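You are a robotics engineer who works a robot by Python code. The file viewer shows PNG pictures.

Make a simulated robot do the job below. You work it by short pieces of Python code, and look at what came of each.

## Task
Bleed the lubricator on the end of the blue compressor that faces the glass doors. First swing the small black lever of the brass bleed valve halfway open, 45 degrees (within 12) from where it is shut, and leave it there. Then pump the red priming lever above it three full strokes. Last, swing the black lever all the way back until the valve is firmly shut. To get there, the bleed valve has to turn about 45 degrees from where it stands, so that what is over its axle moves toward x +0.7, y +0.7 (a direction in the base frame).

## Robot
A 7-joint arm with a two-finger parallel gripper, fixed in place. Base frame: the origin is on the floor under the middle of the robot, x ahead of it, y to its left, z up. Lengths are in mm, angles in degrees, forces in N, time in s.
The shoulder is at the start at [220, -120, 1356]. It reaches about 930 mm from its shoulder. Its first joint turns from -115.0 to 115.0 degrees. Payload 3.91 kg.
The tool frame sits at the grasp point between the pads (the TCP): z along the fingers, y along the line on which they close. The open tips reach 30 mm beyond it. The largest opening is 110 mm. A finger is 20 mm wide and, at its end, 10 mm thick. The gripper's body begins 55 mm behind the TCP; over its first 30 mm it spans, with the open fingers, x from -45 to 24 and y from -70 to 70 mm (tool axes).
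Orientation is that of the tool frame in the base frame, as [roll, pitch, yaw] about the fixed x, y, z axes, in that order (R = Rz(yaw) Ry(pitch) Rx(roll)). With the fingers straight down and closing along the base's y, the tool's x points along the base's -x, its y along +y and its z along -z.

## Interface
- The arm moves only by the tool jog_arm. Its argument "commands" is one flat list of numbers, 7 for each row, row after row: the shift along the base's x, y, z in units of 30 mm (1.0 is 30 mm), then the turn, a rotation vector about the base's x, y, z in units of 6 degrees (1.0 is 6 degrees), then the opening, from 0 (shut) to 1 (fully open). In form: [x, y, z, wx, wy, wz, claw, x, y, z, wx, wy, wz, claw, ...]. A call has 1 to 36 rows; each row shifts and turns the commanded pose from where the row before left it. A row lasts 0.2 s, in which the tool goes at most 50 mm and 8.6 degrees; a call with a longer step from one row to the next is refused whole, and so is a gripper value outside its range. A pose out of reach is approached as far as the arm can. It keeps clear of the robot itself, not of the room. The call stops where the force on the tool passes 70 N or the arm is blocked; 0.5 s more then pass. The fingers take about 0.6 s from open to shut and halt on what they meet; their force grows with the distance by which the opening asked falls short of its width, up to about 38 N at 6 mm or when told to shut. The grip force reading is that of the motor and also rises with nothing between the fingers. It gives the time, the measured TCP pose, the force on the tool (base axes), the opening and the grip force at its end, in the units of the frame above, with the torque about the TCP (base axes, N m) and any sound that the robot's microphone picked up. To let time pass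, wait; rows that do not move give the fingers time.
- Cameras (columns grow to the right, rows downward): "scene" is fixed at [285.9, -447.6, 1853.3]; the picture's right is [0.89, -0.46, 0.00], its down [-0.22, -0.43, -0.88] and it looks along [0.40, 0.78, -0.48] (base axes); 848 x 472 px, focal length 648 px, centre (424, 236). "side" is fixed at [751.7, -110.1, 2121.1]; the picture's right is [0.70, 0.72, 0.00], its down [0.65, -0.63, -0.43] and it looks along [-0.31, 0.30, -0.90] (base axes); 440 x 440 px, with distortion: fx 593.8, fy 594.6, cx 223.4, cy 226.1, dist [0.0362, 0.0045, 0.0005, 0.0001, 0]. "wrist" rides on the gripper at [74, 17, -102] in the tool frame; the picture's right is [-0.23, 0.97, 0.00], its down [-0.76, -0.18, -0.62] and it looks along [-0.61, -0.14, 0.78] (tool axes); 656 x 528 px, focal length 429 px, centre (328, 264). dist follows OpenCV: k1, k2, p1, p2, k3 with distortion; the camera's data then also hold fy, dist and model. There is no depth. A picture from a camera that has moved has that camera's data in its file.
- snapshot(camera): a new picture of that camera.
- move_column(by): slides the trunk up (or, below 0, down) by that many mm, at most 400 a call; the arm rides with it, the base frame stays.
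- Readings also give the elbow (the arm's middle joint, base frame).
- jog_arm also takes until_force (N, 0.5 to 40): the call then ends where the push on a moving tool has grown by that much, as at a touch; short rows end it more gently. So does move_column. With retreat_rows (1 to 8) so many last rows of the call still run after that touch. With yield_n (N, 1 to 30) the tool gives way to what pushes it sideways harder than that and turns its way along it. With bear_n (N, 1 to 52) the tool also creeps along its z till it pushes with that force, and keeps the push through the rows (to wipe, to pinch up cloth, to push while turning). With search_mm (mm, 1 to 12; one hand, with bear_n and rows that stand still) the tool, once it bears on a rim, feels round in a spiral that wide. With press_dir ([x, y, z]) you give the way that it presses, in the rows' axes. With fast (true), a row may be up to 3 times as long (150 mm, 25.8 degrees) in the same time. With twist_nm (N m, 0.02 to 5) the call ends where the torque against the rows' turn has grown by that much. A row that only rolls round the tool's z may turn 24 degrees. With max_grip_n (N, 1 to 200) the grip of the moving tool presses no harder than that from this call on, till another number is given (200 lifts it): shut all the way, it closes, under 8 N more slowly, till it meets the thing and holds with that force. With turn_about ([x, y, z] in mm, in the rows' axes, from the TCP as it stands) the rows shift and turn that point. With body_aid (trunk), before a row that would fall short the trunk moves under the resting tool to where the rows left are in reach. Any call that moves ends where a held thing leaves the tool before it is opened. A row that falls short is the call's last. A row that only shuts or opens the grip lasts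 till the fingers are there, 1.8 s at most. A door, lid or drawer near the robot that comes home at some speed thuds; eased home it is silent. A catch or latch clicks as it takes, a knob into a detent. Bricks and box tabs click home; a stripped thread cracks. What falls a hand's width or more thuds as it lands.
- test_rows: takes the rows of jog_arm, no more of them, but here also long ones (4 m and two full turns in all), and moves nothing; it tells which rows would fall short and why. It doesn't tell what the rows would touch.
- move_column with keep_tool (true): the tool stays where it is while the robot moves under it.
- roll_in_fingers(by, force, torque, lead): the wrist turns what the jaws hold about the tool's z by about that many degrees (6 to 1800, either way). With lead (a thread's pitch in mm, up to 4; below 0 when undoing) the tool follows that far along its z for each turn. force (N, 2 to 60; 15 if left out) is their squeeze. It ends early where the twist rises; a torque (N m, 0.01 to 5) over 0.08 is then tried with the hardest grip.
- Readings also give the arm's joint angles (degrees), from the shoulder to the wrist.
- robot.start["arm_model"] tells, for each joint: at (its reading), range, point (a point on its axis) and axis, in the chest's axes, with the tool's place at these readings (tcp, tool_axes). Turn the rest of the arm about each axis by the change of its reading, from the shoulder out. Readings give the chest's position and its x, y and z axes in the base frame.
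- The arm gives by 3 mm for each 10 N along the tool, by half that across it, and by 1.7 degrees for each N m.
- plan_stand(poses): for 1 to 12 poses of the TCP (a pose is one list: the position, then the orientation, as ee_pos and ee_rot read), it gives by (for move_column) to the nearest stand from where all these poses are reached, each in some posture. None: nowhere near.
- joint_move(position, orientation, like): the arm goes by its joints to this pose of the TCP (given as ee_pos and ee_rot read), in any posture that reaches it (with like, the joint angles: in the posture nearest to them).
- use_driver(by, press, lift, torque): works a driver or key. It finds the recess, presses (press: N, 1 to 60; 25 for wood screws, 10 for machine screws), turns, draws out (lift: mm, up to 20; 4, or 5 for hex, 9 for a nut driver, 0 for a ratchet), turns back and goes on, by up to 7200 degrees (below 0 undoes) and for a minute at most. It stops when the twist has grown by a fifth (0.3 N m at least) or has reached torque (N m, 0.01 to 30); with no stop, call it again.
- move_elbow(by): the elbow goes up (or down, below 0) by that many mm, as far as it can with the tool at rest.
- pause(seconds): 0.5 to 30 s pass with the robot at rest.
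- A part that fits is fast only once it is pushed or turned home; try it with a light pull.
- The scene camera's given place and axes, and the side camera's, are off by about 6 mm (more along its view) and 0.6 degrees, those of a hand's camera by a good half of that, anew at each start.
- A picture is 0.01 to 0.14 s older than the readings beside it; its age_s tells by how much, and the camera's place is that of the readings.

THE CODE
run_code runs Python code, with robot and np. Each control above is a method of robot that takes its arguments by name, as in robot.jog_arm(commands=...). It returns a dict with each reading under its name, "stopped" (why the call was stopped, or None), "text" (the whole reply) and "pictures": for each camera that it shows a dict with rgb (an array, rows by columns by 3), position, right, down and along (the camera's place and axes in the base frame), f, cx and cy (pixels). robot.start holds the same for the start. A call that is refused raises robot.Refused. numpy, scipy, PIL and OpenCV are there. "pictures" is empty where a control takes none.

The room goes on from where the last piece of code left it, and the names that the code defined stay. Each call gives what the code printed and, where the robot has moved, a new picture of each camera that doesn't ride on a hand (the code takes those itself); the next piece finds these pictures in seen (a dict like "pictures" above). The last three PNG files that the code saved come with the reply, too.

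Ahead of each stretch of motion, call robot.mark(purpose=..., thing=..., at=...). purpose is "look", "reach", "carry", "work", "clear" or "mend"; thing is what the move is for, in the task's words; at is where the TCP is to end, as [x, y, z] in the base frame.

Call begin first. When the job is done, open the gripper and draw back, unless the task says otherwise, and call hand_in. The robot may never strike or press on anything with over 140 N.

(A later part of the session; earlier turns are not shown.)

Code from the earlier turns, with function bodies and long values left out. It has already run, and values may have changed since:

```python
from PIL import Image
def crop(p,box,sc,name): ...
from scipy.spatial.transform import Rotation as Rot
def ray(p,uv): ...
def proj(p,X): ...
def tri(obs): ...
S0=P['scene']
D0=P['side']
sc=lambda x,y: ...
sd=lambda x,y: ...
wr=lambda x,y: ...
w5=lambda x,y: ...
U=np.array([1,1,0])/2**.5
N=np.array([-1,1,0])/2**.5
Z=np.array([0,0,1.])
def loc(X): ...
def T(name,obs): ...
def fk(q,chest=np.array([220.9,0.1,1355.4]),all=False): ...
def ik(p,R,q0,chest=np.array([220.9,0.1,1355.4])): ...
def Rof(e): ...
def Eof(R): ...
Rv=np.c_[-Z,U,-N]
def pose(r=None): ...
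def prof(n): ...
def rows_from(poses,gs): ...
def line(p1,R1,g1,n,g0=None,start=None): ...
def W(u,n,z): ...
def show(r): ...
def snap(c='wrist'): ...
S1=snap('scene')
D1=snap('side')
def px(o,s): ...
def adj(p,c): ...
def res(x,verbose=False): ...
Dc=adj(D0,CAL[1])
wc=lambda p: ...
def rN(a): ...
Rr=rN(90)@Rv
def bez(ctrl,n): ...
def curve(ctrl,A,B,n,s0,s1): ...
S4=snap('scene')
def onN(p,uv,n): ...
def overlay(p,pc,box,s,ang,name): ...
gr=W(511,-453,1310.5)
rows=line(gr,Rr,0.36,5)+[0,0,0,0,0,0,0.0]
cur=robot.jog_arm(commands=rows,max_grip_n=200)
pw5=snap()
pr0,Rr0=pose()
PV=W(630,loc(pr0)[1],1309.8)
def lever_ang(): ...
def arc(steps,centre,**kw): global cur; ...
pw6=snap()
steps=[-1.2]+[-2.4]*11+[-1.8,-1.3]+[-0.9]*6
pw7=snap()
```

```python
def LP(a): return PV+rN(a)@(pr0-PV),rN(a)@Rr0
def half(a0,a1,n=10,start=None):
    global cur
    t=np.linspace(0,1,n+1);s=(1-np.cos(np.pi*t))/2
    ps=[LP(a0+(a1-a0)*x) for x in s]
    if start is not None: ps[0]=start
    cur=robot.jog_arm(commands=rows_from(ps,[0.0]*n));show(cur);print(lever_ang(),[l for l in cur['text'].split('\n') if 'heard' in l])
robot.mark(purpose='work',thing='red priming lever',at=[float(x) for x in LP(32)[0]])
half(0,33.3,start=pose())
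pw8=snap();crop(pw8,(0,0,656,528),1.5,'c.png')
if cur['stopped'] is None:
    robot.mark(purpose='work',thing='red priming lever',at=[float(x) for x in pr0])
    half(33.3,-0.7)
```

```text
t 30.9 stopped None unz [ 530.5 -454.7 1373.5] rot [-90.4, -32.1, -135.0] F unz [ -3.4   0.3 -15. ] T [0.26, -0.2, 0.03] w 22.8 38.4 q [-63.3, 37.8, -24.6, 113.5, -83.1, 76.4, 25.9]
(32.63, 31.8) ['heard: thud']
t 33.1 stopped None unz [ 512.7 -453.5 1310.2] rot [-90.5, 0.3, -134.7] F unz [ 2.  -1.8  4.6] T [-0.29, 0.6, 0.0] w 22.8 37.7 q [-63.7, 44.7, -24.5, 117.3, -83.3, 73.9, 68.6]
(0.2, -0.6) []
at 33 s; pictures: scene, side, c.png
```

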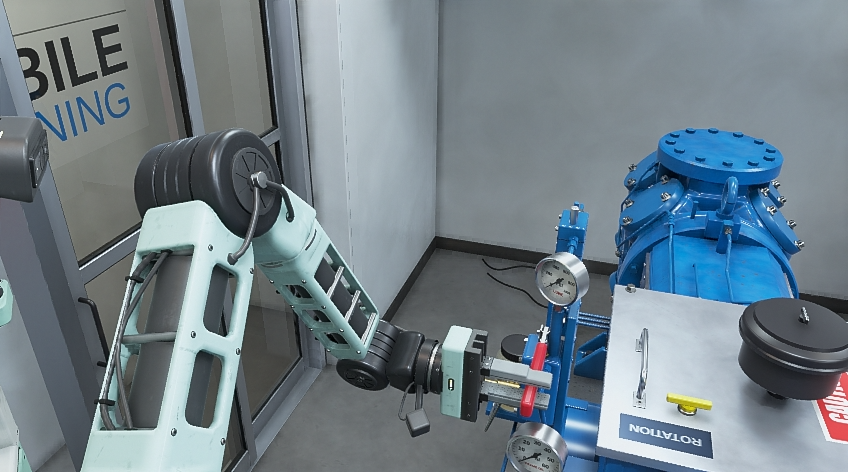

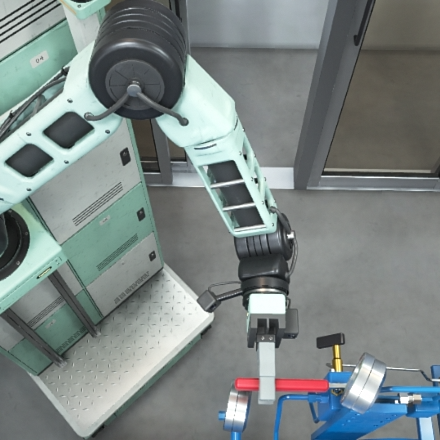

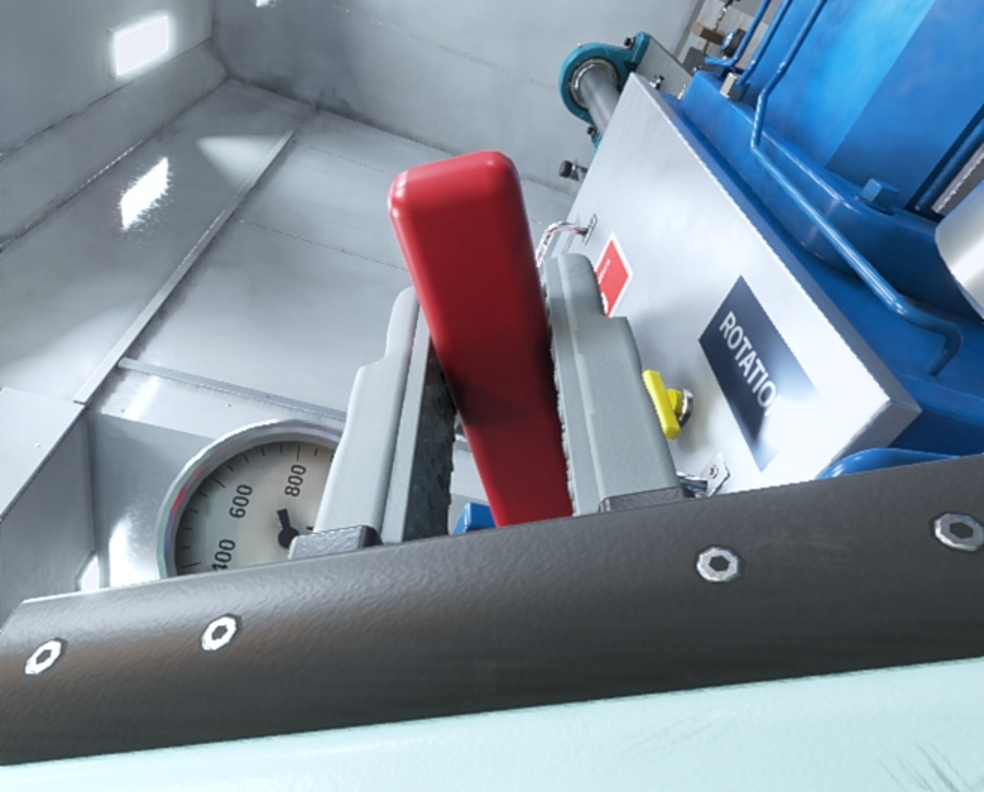

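```python
S9=snap('scene')
def strip(ps,box,s,name):
    ims=[Image.fromarray(np.asarray(p['rgb']).astype(np.uint8)).crop(box) for p in ps]
    w,h=ims[0].size;o=Image.new('RGB',(w*len(ims),h))
    for i,m in enumerate(ims):o.paste(m,(i*w,0))
    o.resize((int(o.width*s),int(h*s)),Image.BICUBIC).save(name)
strip([S4,S9],(525,245,600,315),8,'a.png')
strip([pw6,pw8],(100,270,240,390),5,'b.png')
```

```text
at 33 s; pictures: a.png, b.png
```

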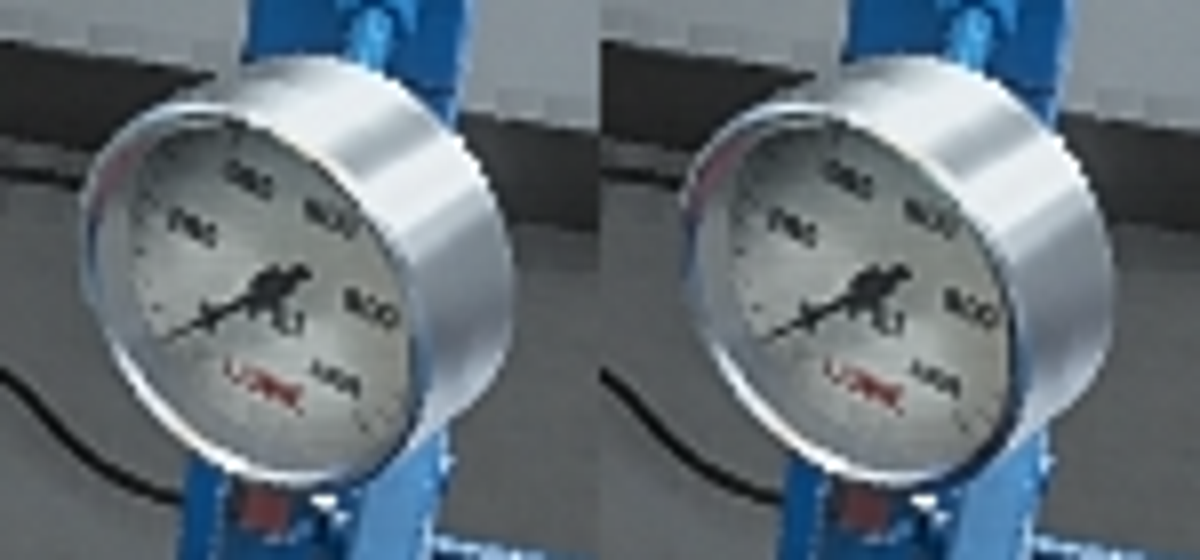

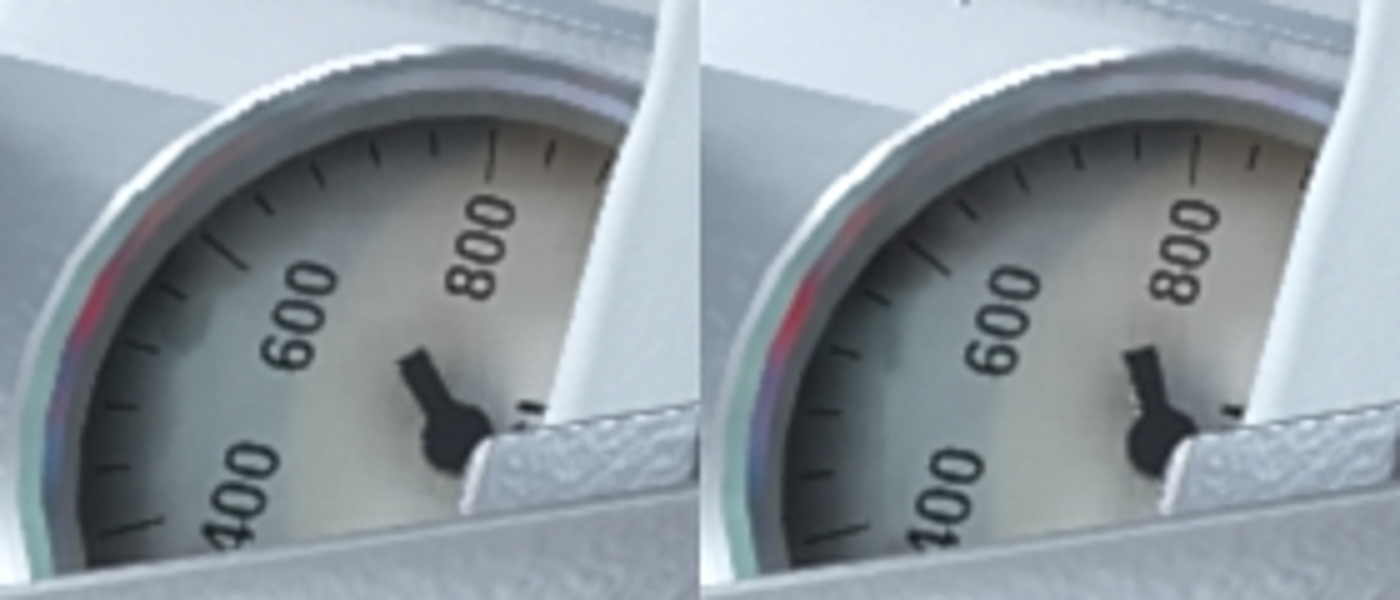

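```python
robot.mark(purpose='work',thing='red priming lever',at=[float(x) for x in LP(32)[0]])
half(-0.7,33.2)
pw9=snap();crop(pw9,(0,0,656,528),1.5,'c.png')
if cur['stopped'] is None:
    robot.mark(purpose='work',thing='red priming lever',at=[float(x) for x in pr0])
    half(33.2,-0.9)
D9=snap('side');overlay(D9,Dc,(300,320,360,370),10,45,'b.png')
```

```text
t 35.5 stopped None unz [ 530.3 -453.5 1372. ] rot [-90.4, -32.1, -134.8] F unz [ -0.7  -2.3 -11.4] T [0.17, -0.15, 0.02] w 22.8 38.3 q [-63.5, 37.8, -24.8, 113.7, -83.4, 76.2, 26.2]
(31.96, 31.8) ['heard: thud']
t 37.9 stopped None unz [ 511.9 -453.5 1310.4] rot [-90.3, 0.4, -134.7] F unz [-1.9 -1.1  7. ] T [-0.55, 0.67, 0.01] w 22.8 37.7 q [-63.8, 44.8, -24.7, 117.2, -83.3, 73.8, 68.6]
(0.29, -0.7) []
at 38 s; pictures: scene, side, c.png, b.png
```

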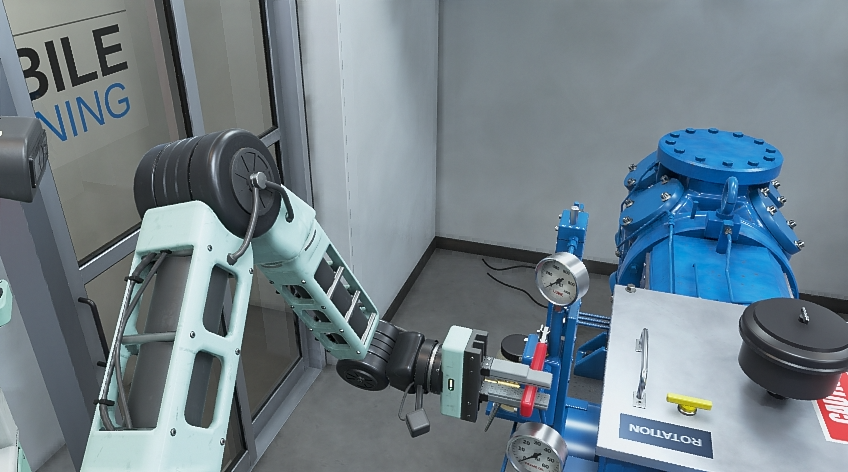

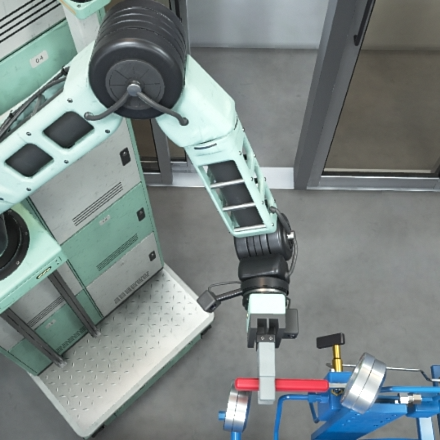

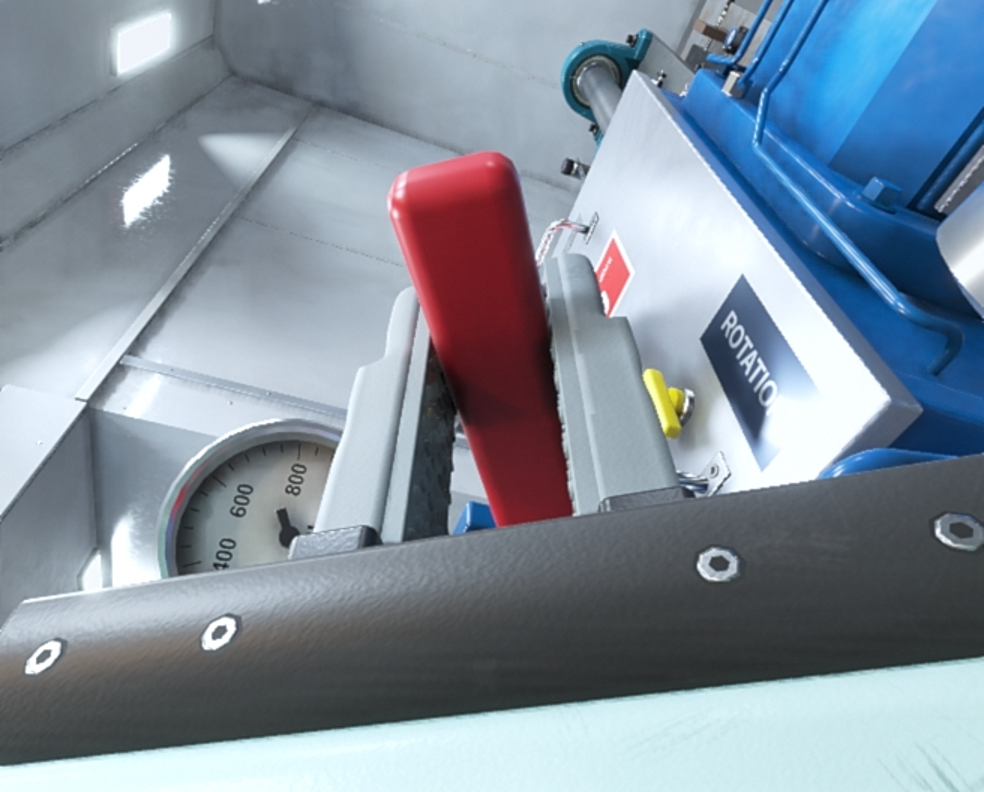

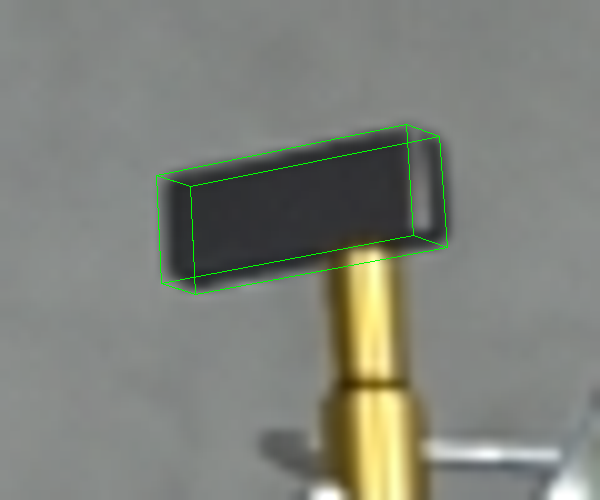

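```python
robot.mark(purpose='clear',thing='red priming lever',at=[float(x) for x in pose()[0]])
cur=robot.jog_arm(commands=[0,0,0,0,0,0,0.37]);show(cur)
p,R=pose()
AX=W(630.3,-358.5,1200)
g2=AX+rN(45)@W(0,0,-21);Rg2=rN(45)@Rv
ps=curve([p,p+N*60,p+N*110,g2+N*100,g2+N*65,g2+N*40,g2],R,Rg2,16,0.2,0.78)
for a,A in ps:print(loc(a),np.degrees(Rot.from_matrix(A@Rv.T).as_rotvec()@N).round(1))
rows=rows_from(ps,[0.37]*16)
print(np.abs(np.array(rows).reshape(-1,7)).max(0))
print(robot.test_rows(commands=rows)['text'])
```

```text
t 39.5 stopped None unz [ 512.  -453.3 1310.9] rot [-90.4, 0.4, -134.6] F unz [-0.4  0.4 -0.9] T [0.0, 0.01, 0.03] w 40.5 0.0 q [-63.8, 44.7, -24.7, 117.1, -83.3, 73.8, 68.4]
[ 512.  -453.3 1310.9] 89.6
[ 512.  -450.3 1310.9] 89.6
[ 512.1 -441.1 1310.8] 89.6
[ 512.8 -425.9 1309.9] 89.6
[ 515.9 -405.1 1306.1] 89.6
[ 522.6 -383.1 1298. ] 85.8
[ 531.8 -363.5 1286.8] 79.3
[ 542.8 -346.2 1273.5] 72.9
[ 554.9 -331.1 1258.7] 66.5
[ 568.1 -318.2 1242.7] 60.1
[ 582.2 -308.1 1225.6] 53.7
[ 597.3 -302.7 1207.2] 47.3
[ 611.3 -310.8 1190.2] 45.0
[ 615.1 -331.  1185.6] 45.0
[ 615.4 -346.3 1185.2] 45.0
[ 615.5 -355.4 1185.2] 45.0
[ 615.5 -358.5 1185.2] 45.0
[0.56692891 0.67965793 0.61125545 0.75143995 0.75898565 0.01288131
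 0.37      ]
every row is in reach
at 39 s; pictures: scene, side
```

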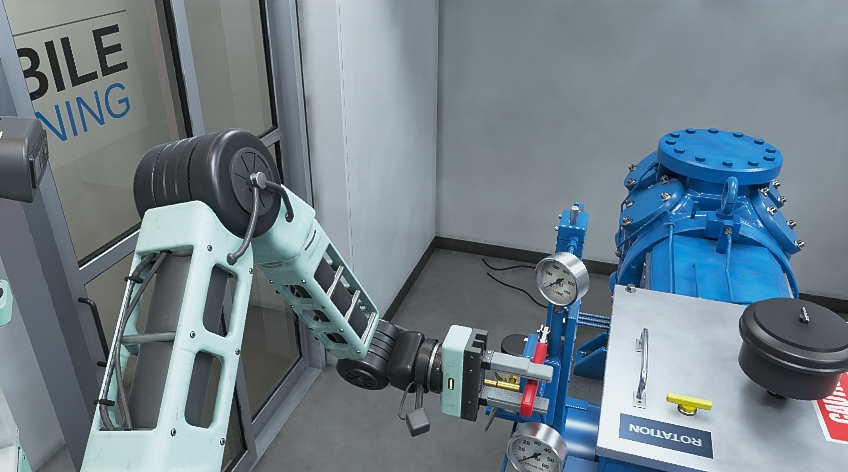

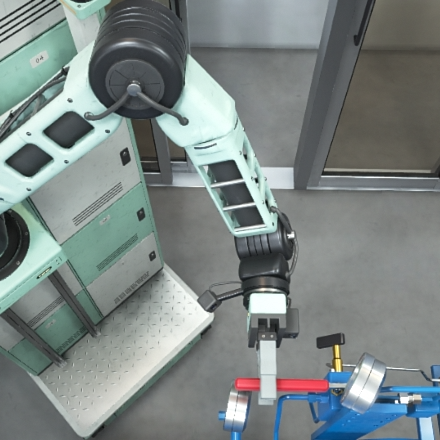

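```python
robot.mark(purpose='reach',thing='black lever of the bleed valve',at=[float(x) for x in g2])
cur=robot.jog_arm(commands=rows+[0,0,0,0,0,0,0.0]);show(cur)
pw10=snap();crop(pw10,(0,0,656,528),1.5,'c.png')
crop(snap('scene'),(420,320,580,450),6,'a.png')
```

```text
t 43.8 stopped None unz [ 613.6 -357.7 1183.1] rot [-90.5, 46.4, -135.8] F unz [-3.9  1.1  5.4] T [0.13, -0.02, -0.04] w 9.8 37.4 q [-68.5, 69.6, -21.5, 86.4, -66.3, 79.5, 106.0]
at 44 s; pictures: scene, side, c.png, a.png
```

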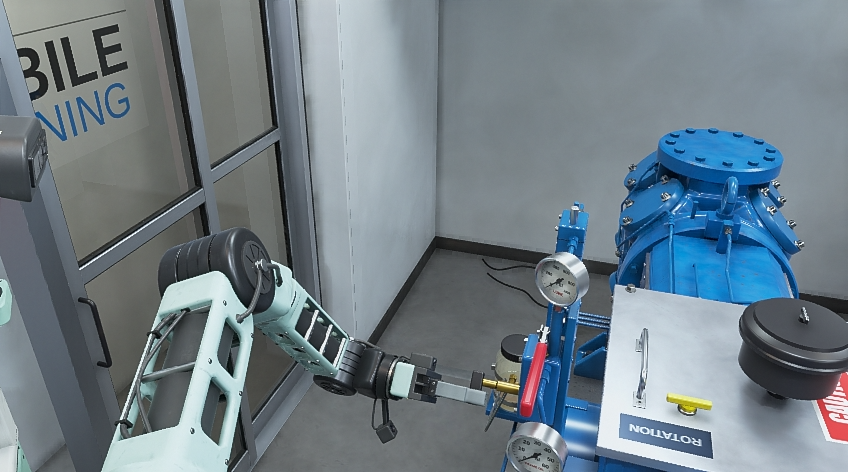

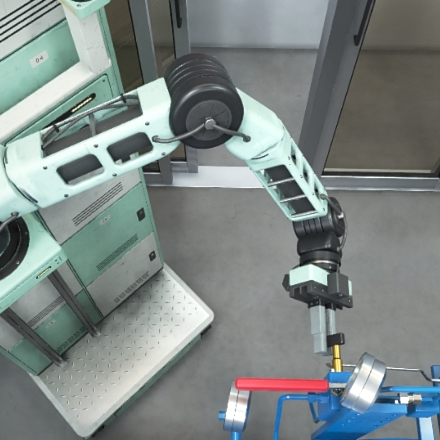

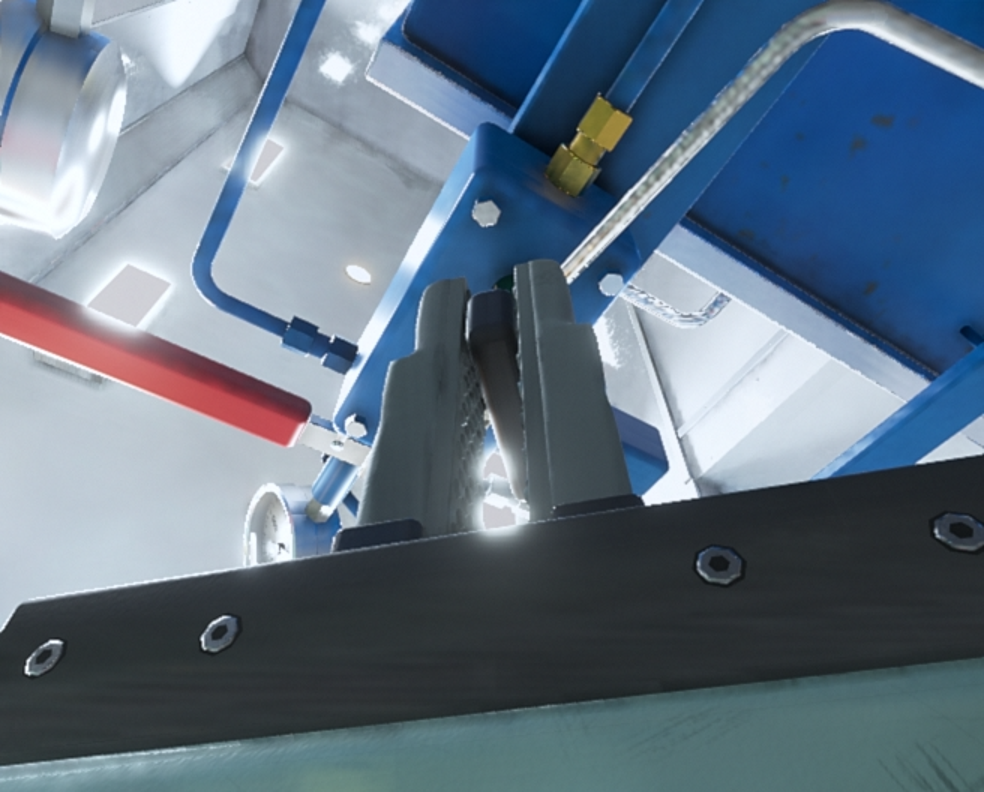

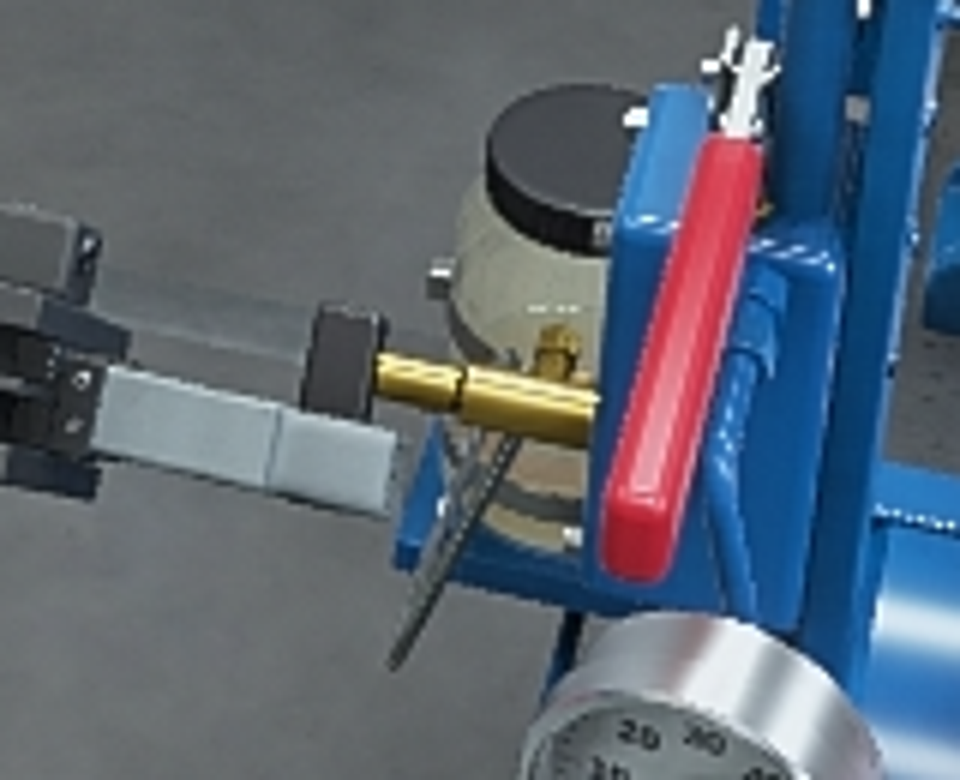

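```python
p,R=pose()
AX=W(630.0,loc(p)[1],1199.8)
robot.mark(purpose='work',thing='black lever of the bleed valve',at=[float(x) for x in AX+rN(-44)@(p-AX)])
steps=[-2,-4]+[-5.5]*5+[-4,-2.5]+[-1.25]*8
print(sum(steps))
arc(steps,AX,twist_nm=0.5);print(cur['text'])
print('hand angle',np.degrees(Rot.from_matrix(pose()[1]@Rv.T).as_rotvec())@np.c_[U,N,Z],'T about n',np.array(cur['ft_torque'])@N)
pw11=snap();crop(pw11,(0,0,656,528),1.5,'c.png')
S11=snap('scene');D11=snap('side')
strip([S1,S11],(460,360,520,415),10,'a.png');strip([D1,D11],(315,320,360,375),12,'b.png')
```

```text
-50.0
t 47.1 stopped stopped in row 15: the torque grew by the amount asked; the commanded pose is now the measured one unz [ 629.8 -357.7 1175.7] rot [-179.0, 89.5, 135.8] F unz [-3.3  0.4  0. ] T [-0.08, -0.02, 0.01] w 9.8 37.9 q [-71.4, 73.0, -27.4, 82.4, -61.3, 75.9, 145.7]
t: 47.1
ee_pos: [698.3, 192.4, 1175.7]
ee_rot: [-179.0, 89.5, 135.8]
ft_force: [-2.6, -2.0, 0.0]
ft_torque: [-0.08, -0.02, 0.01]
gripper_width: 9.8
gripper_force: 37.9
joint angles: [-71.4, 73.0, -27.4, 82.4, -61.3, 75.9, 145.7]
elbow: [358.2, 231.5, 1433.8]
joints allow a turn about the tool's z of: [80.0, -320.0]
trunk travel left (down, up): [-931.0, 59.0]
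chest position: [221.3, 0.4, 1356.2]
chest axes: [[1.0, 0.0, -0.0007], [0.0, 1.0, -0.0002], [0.0007, 0.0002, 1.0]]
stopped in row 15: the torque grew by the amount asked; the commanded pose is now the measured one
hand angle [ 0.49993857  0.00785366 -0.19999873] T about n 0.04242640687119285
at 47 s; pictures: scene, side, c.png, a.png, b.png
```

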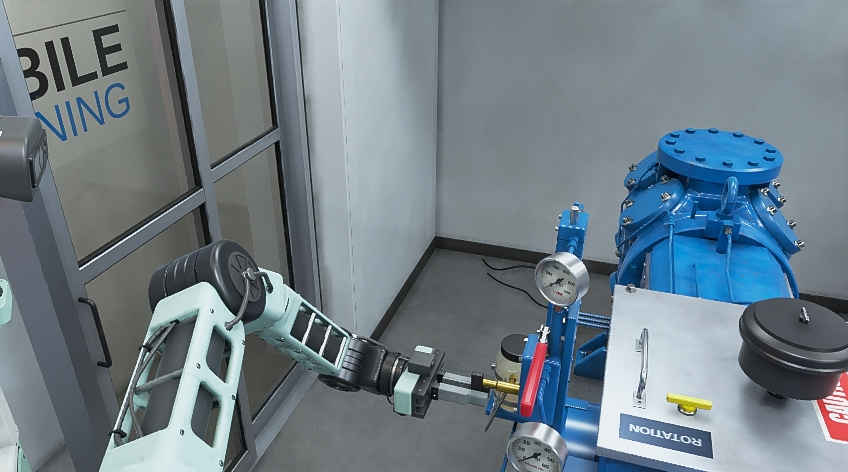

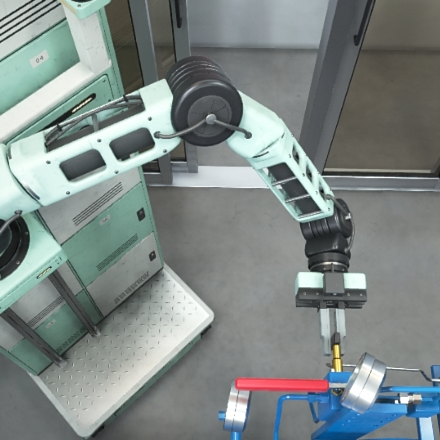

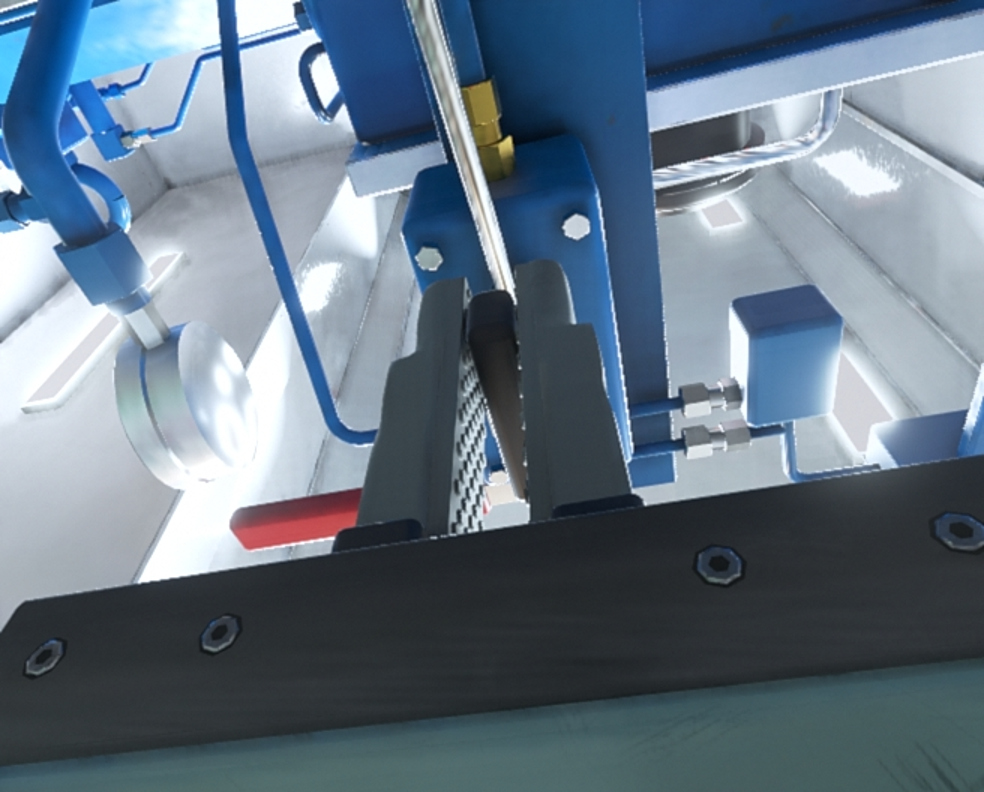

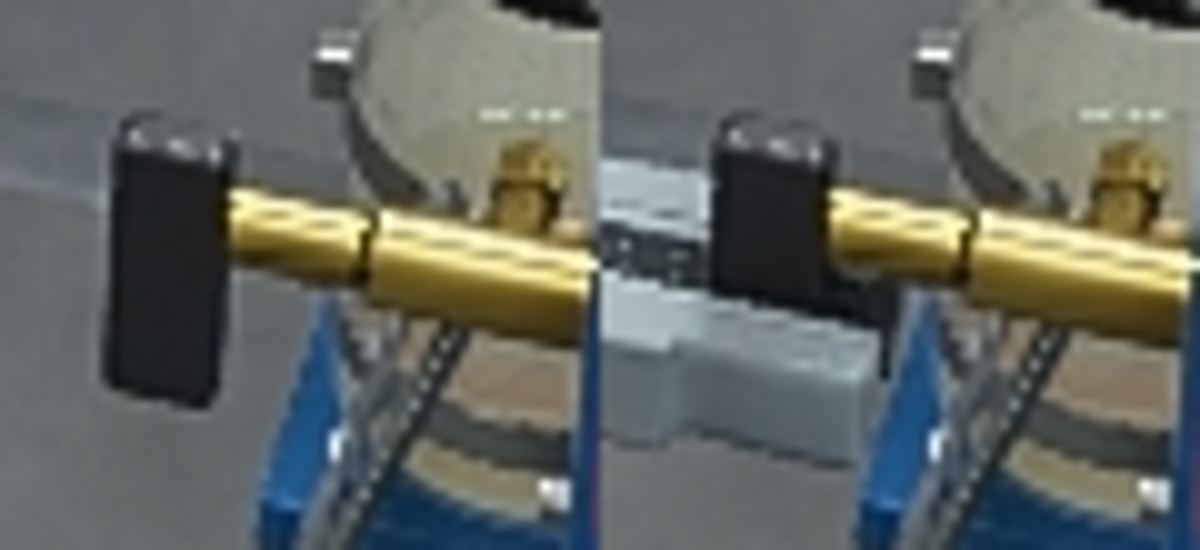

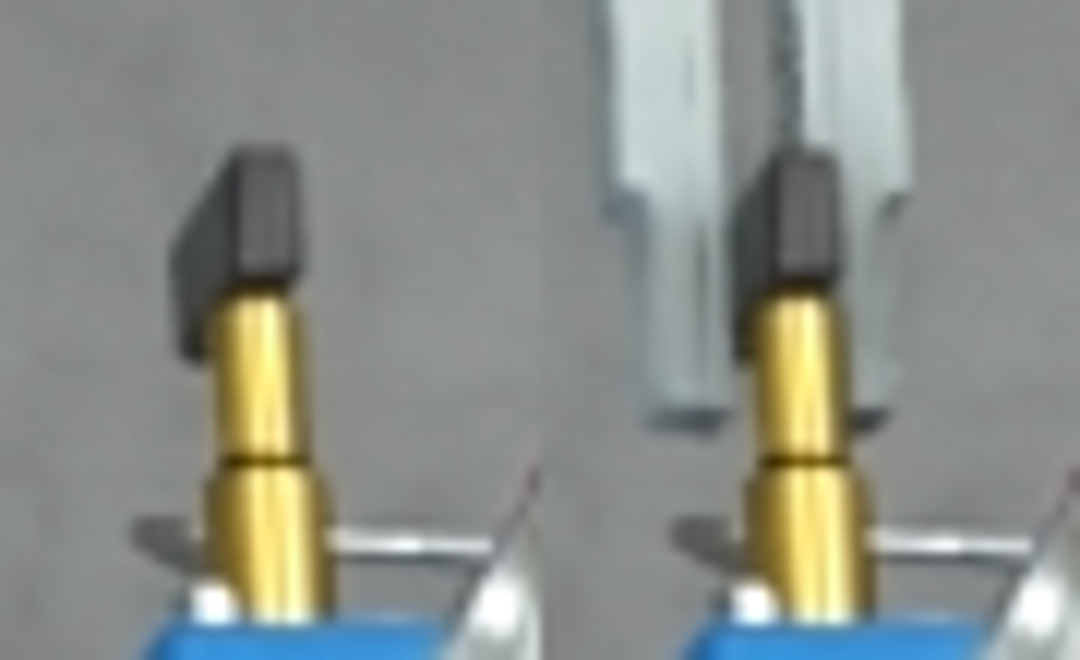

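```python
p,R=pose();back=p+N*130
robot.mark(purpose='clear',thing='black lever of the bleed valve',at=[float(x) for x in back])
cur=robot.jog_arm(commands=[0,0,0,0,0,0,0.5]+line(back,R,1.0,7,g0=0.5));show(cur)
pw12=snap();S12=snap('scene');D12=snap('side')
overlay(pw12,wc(pw12),(230,30,430,260),4,0,'c.png')
strip([S0,S12],(460,315,570,440),6,'a.png');strip([D0,D12],(230,320,360,410),5,'b.png')
```

```text
t 50.1 stopped None unz [ 630.5 -227.7 1176.7] rot [-178.2, 89.3, 136.9] F unz [ 0.6  0.1 -0.6] T [0.01, 0.03, -0.01] w 109.8 0.1 q [-79.7, 75.1, -23.5, 72.8, -54.0, 88.2, 140.5]
at 50 s; pictures: scene, side, c.png, a.png, b.png
```

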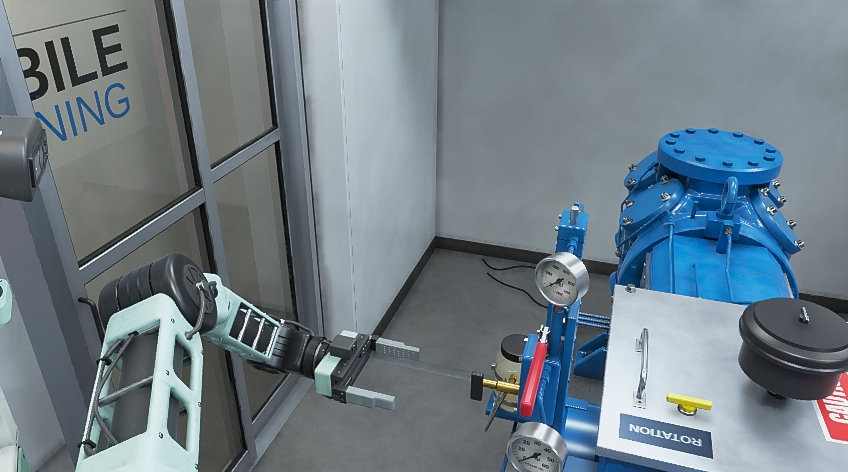

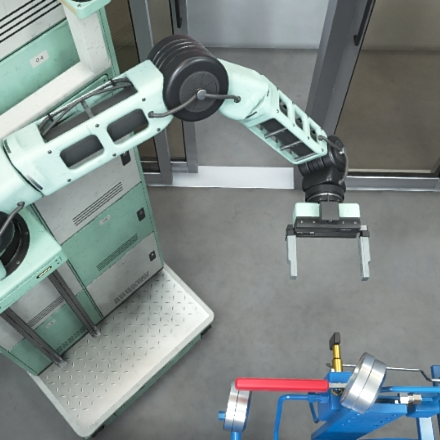

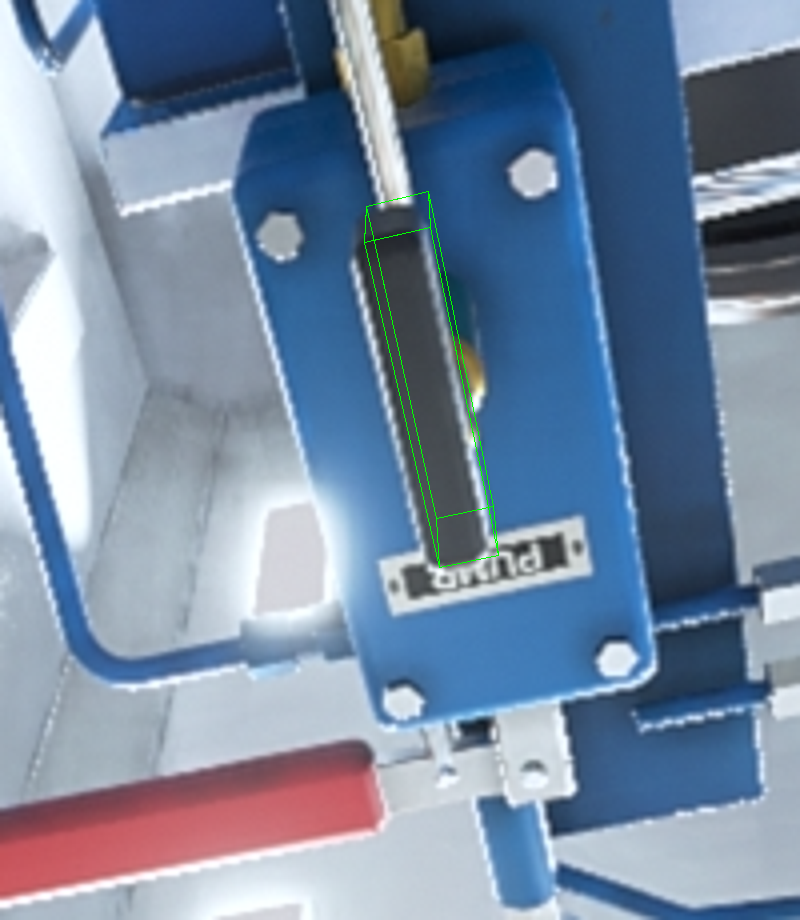

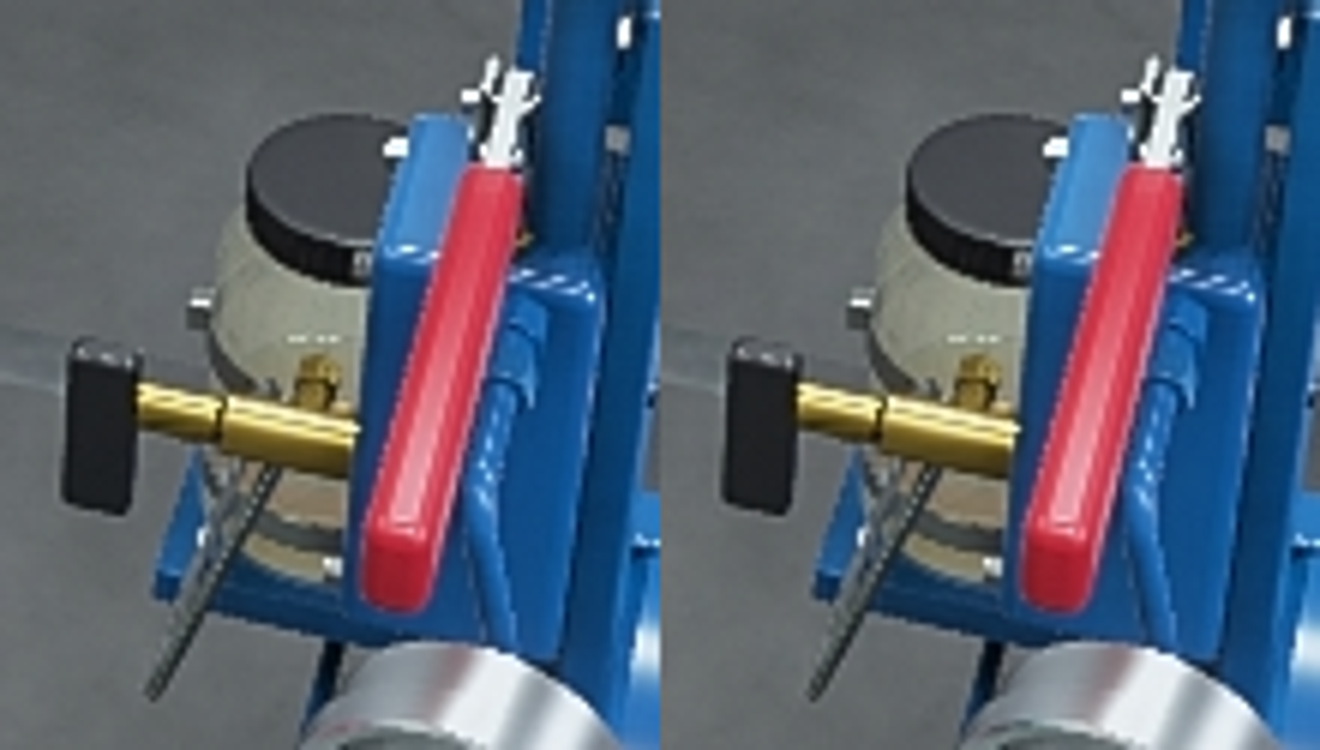

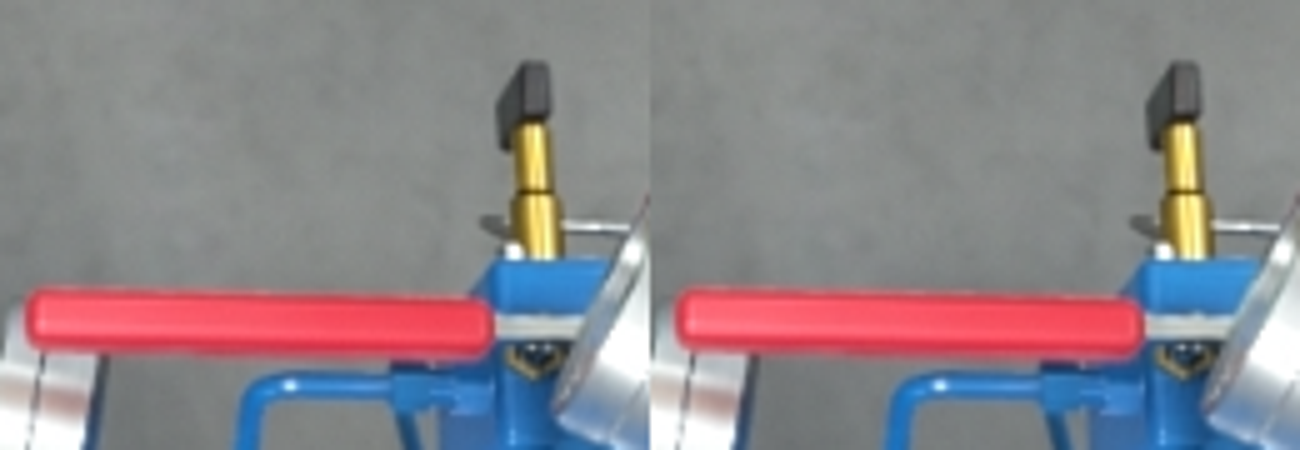

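Request:
hand_in()

```text
Handed in.
```

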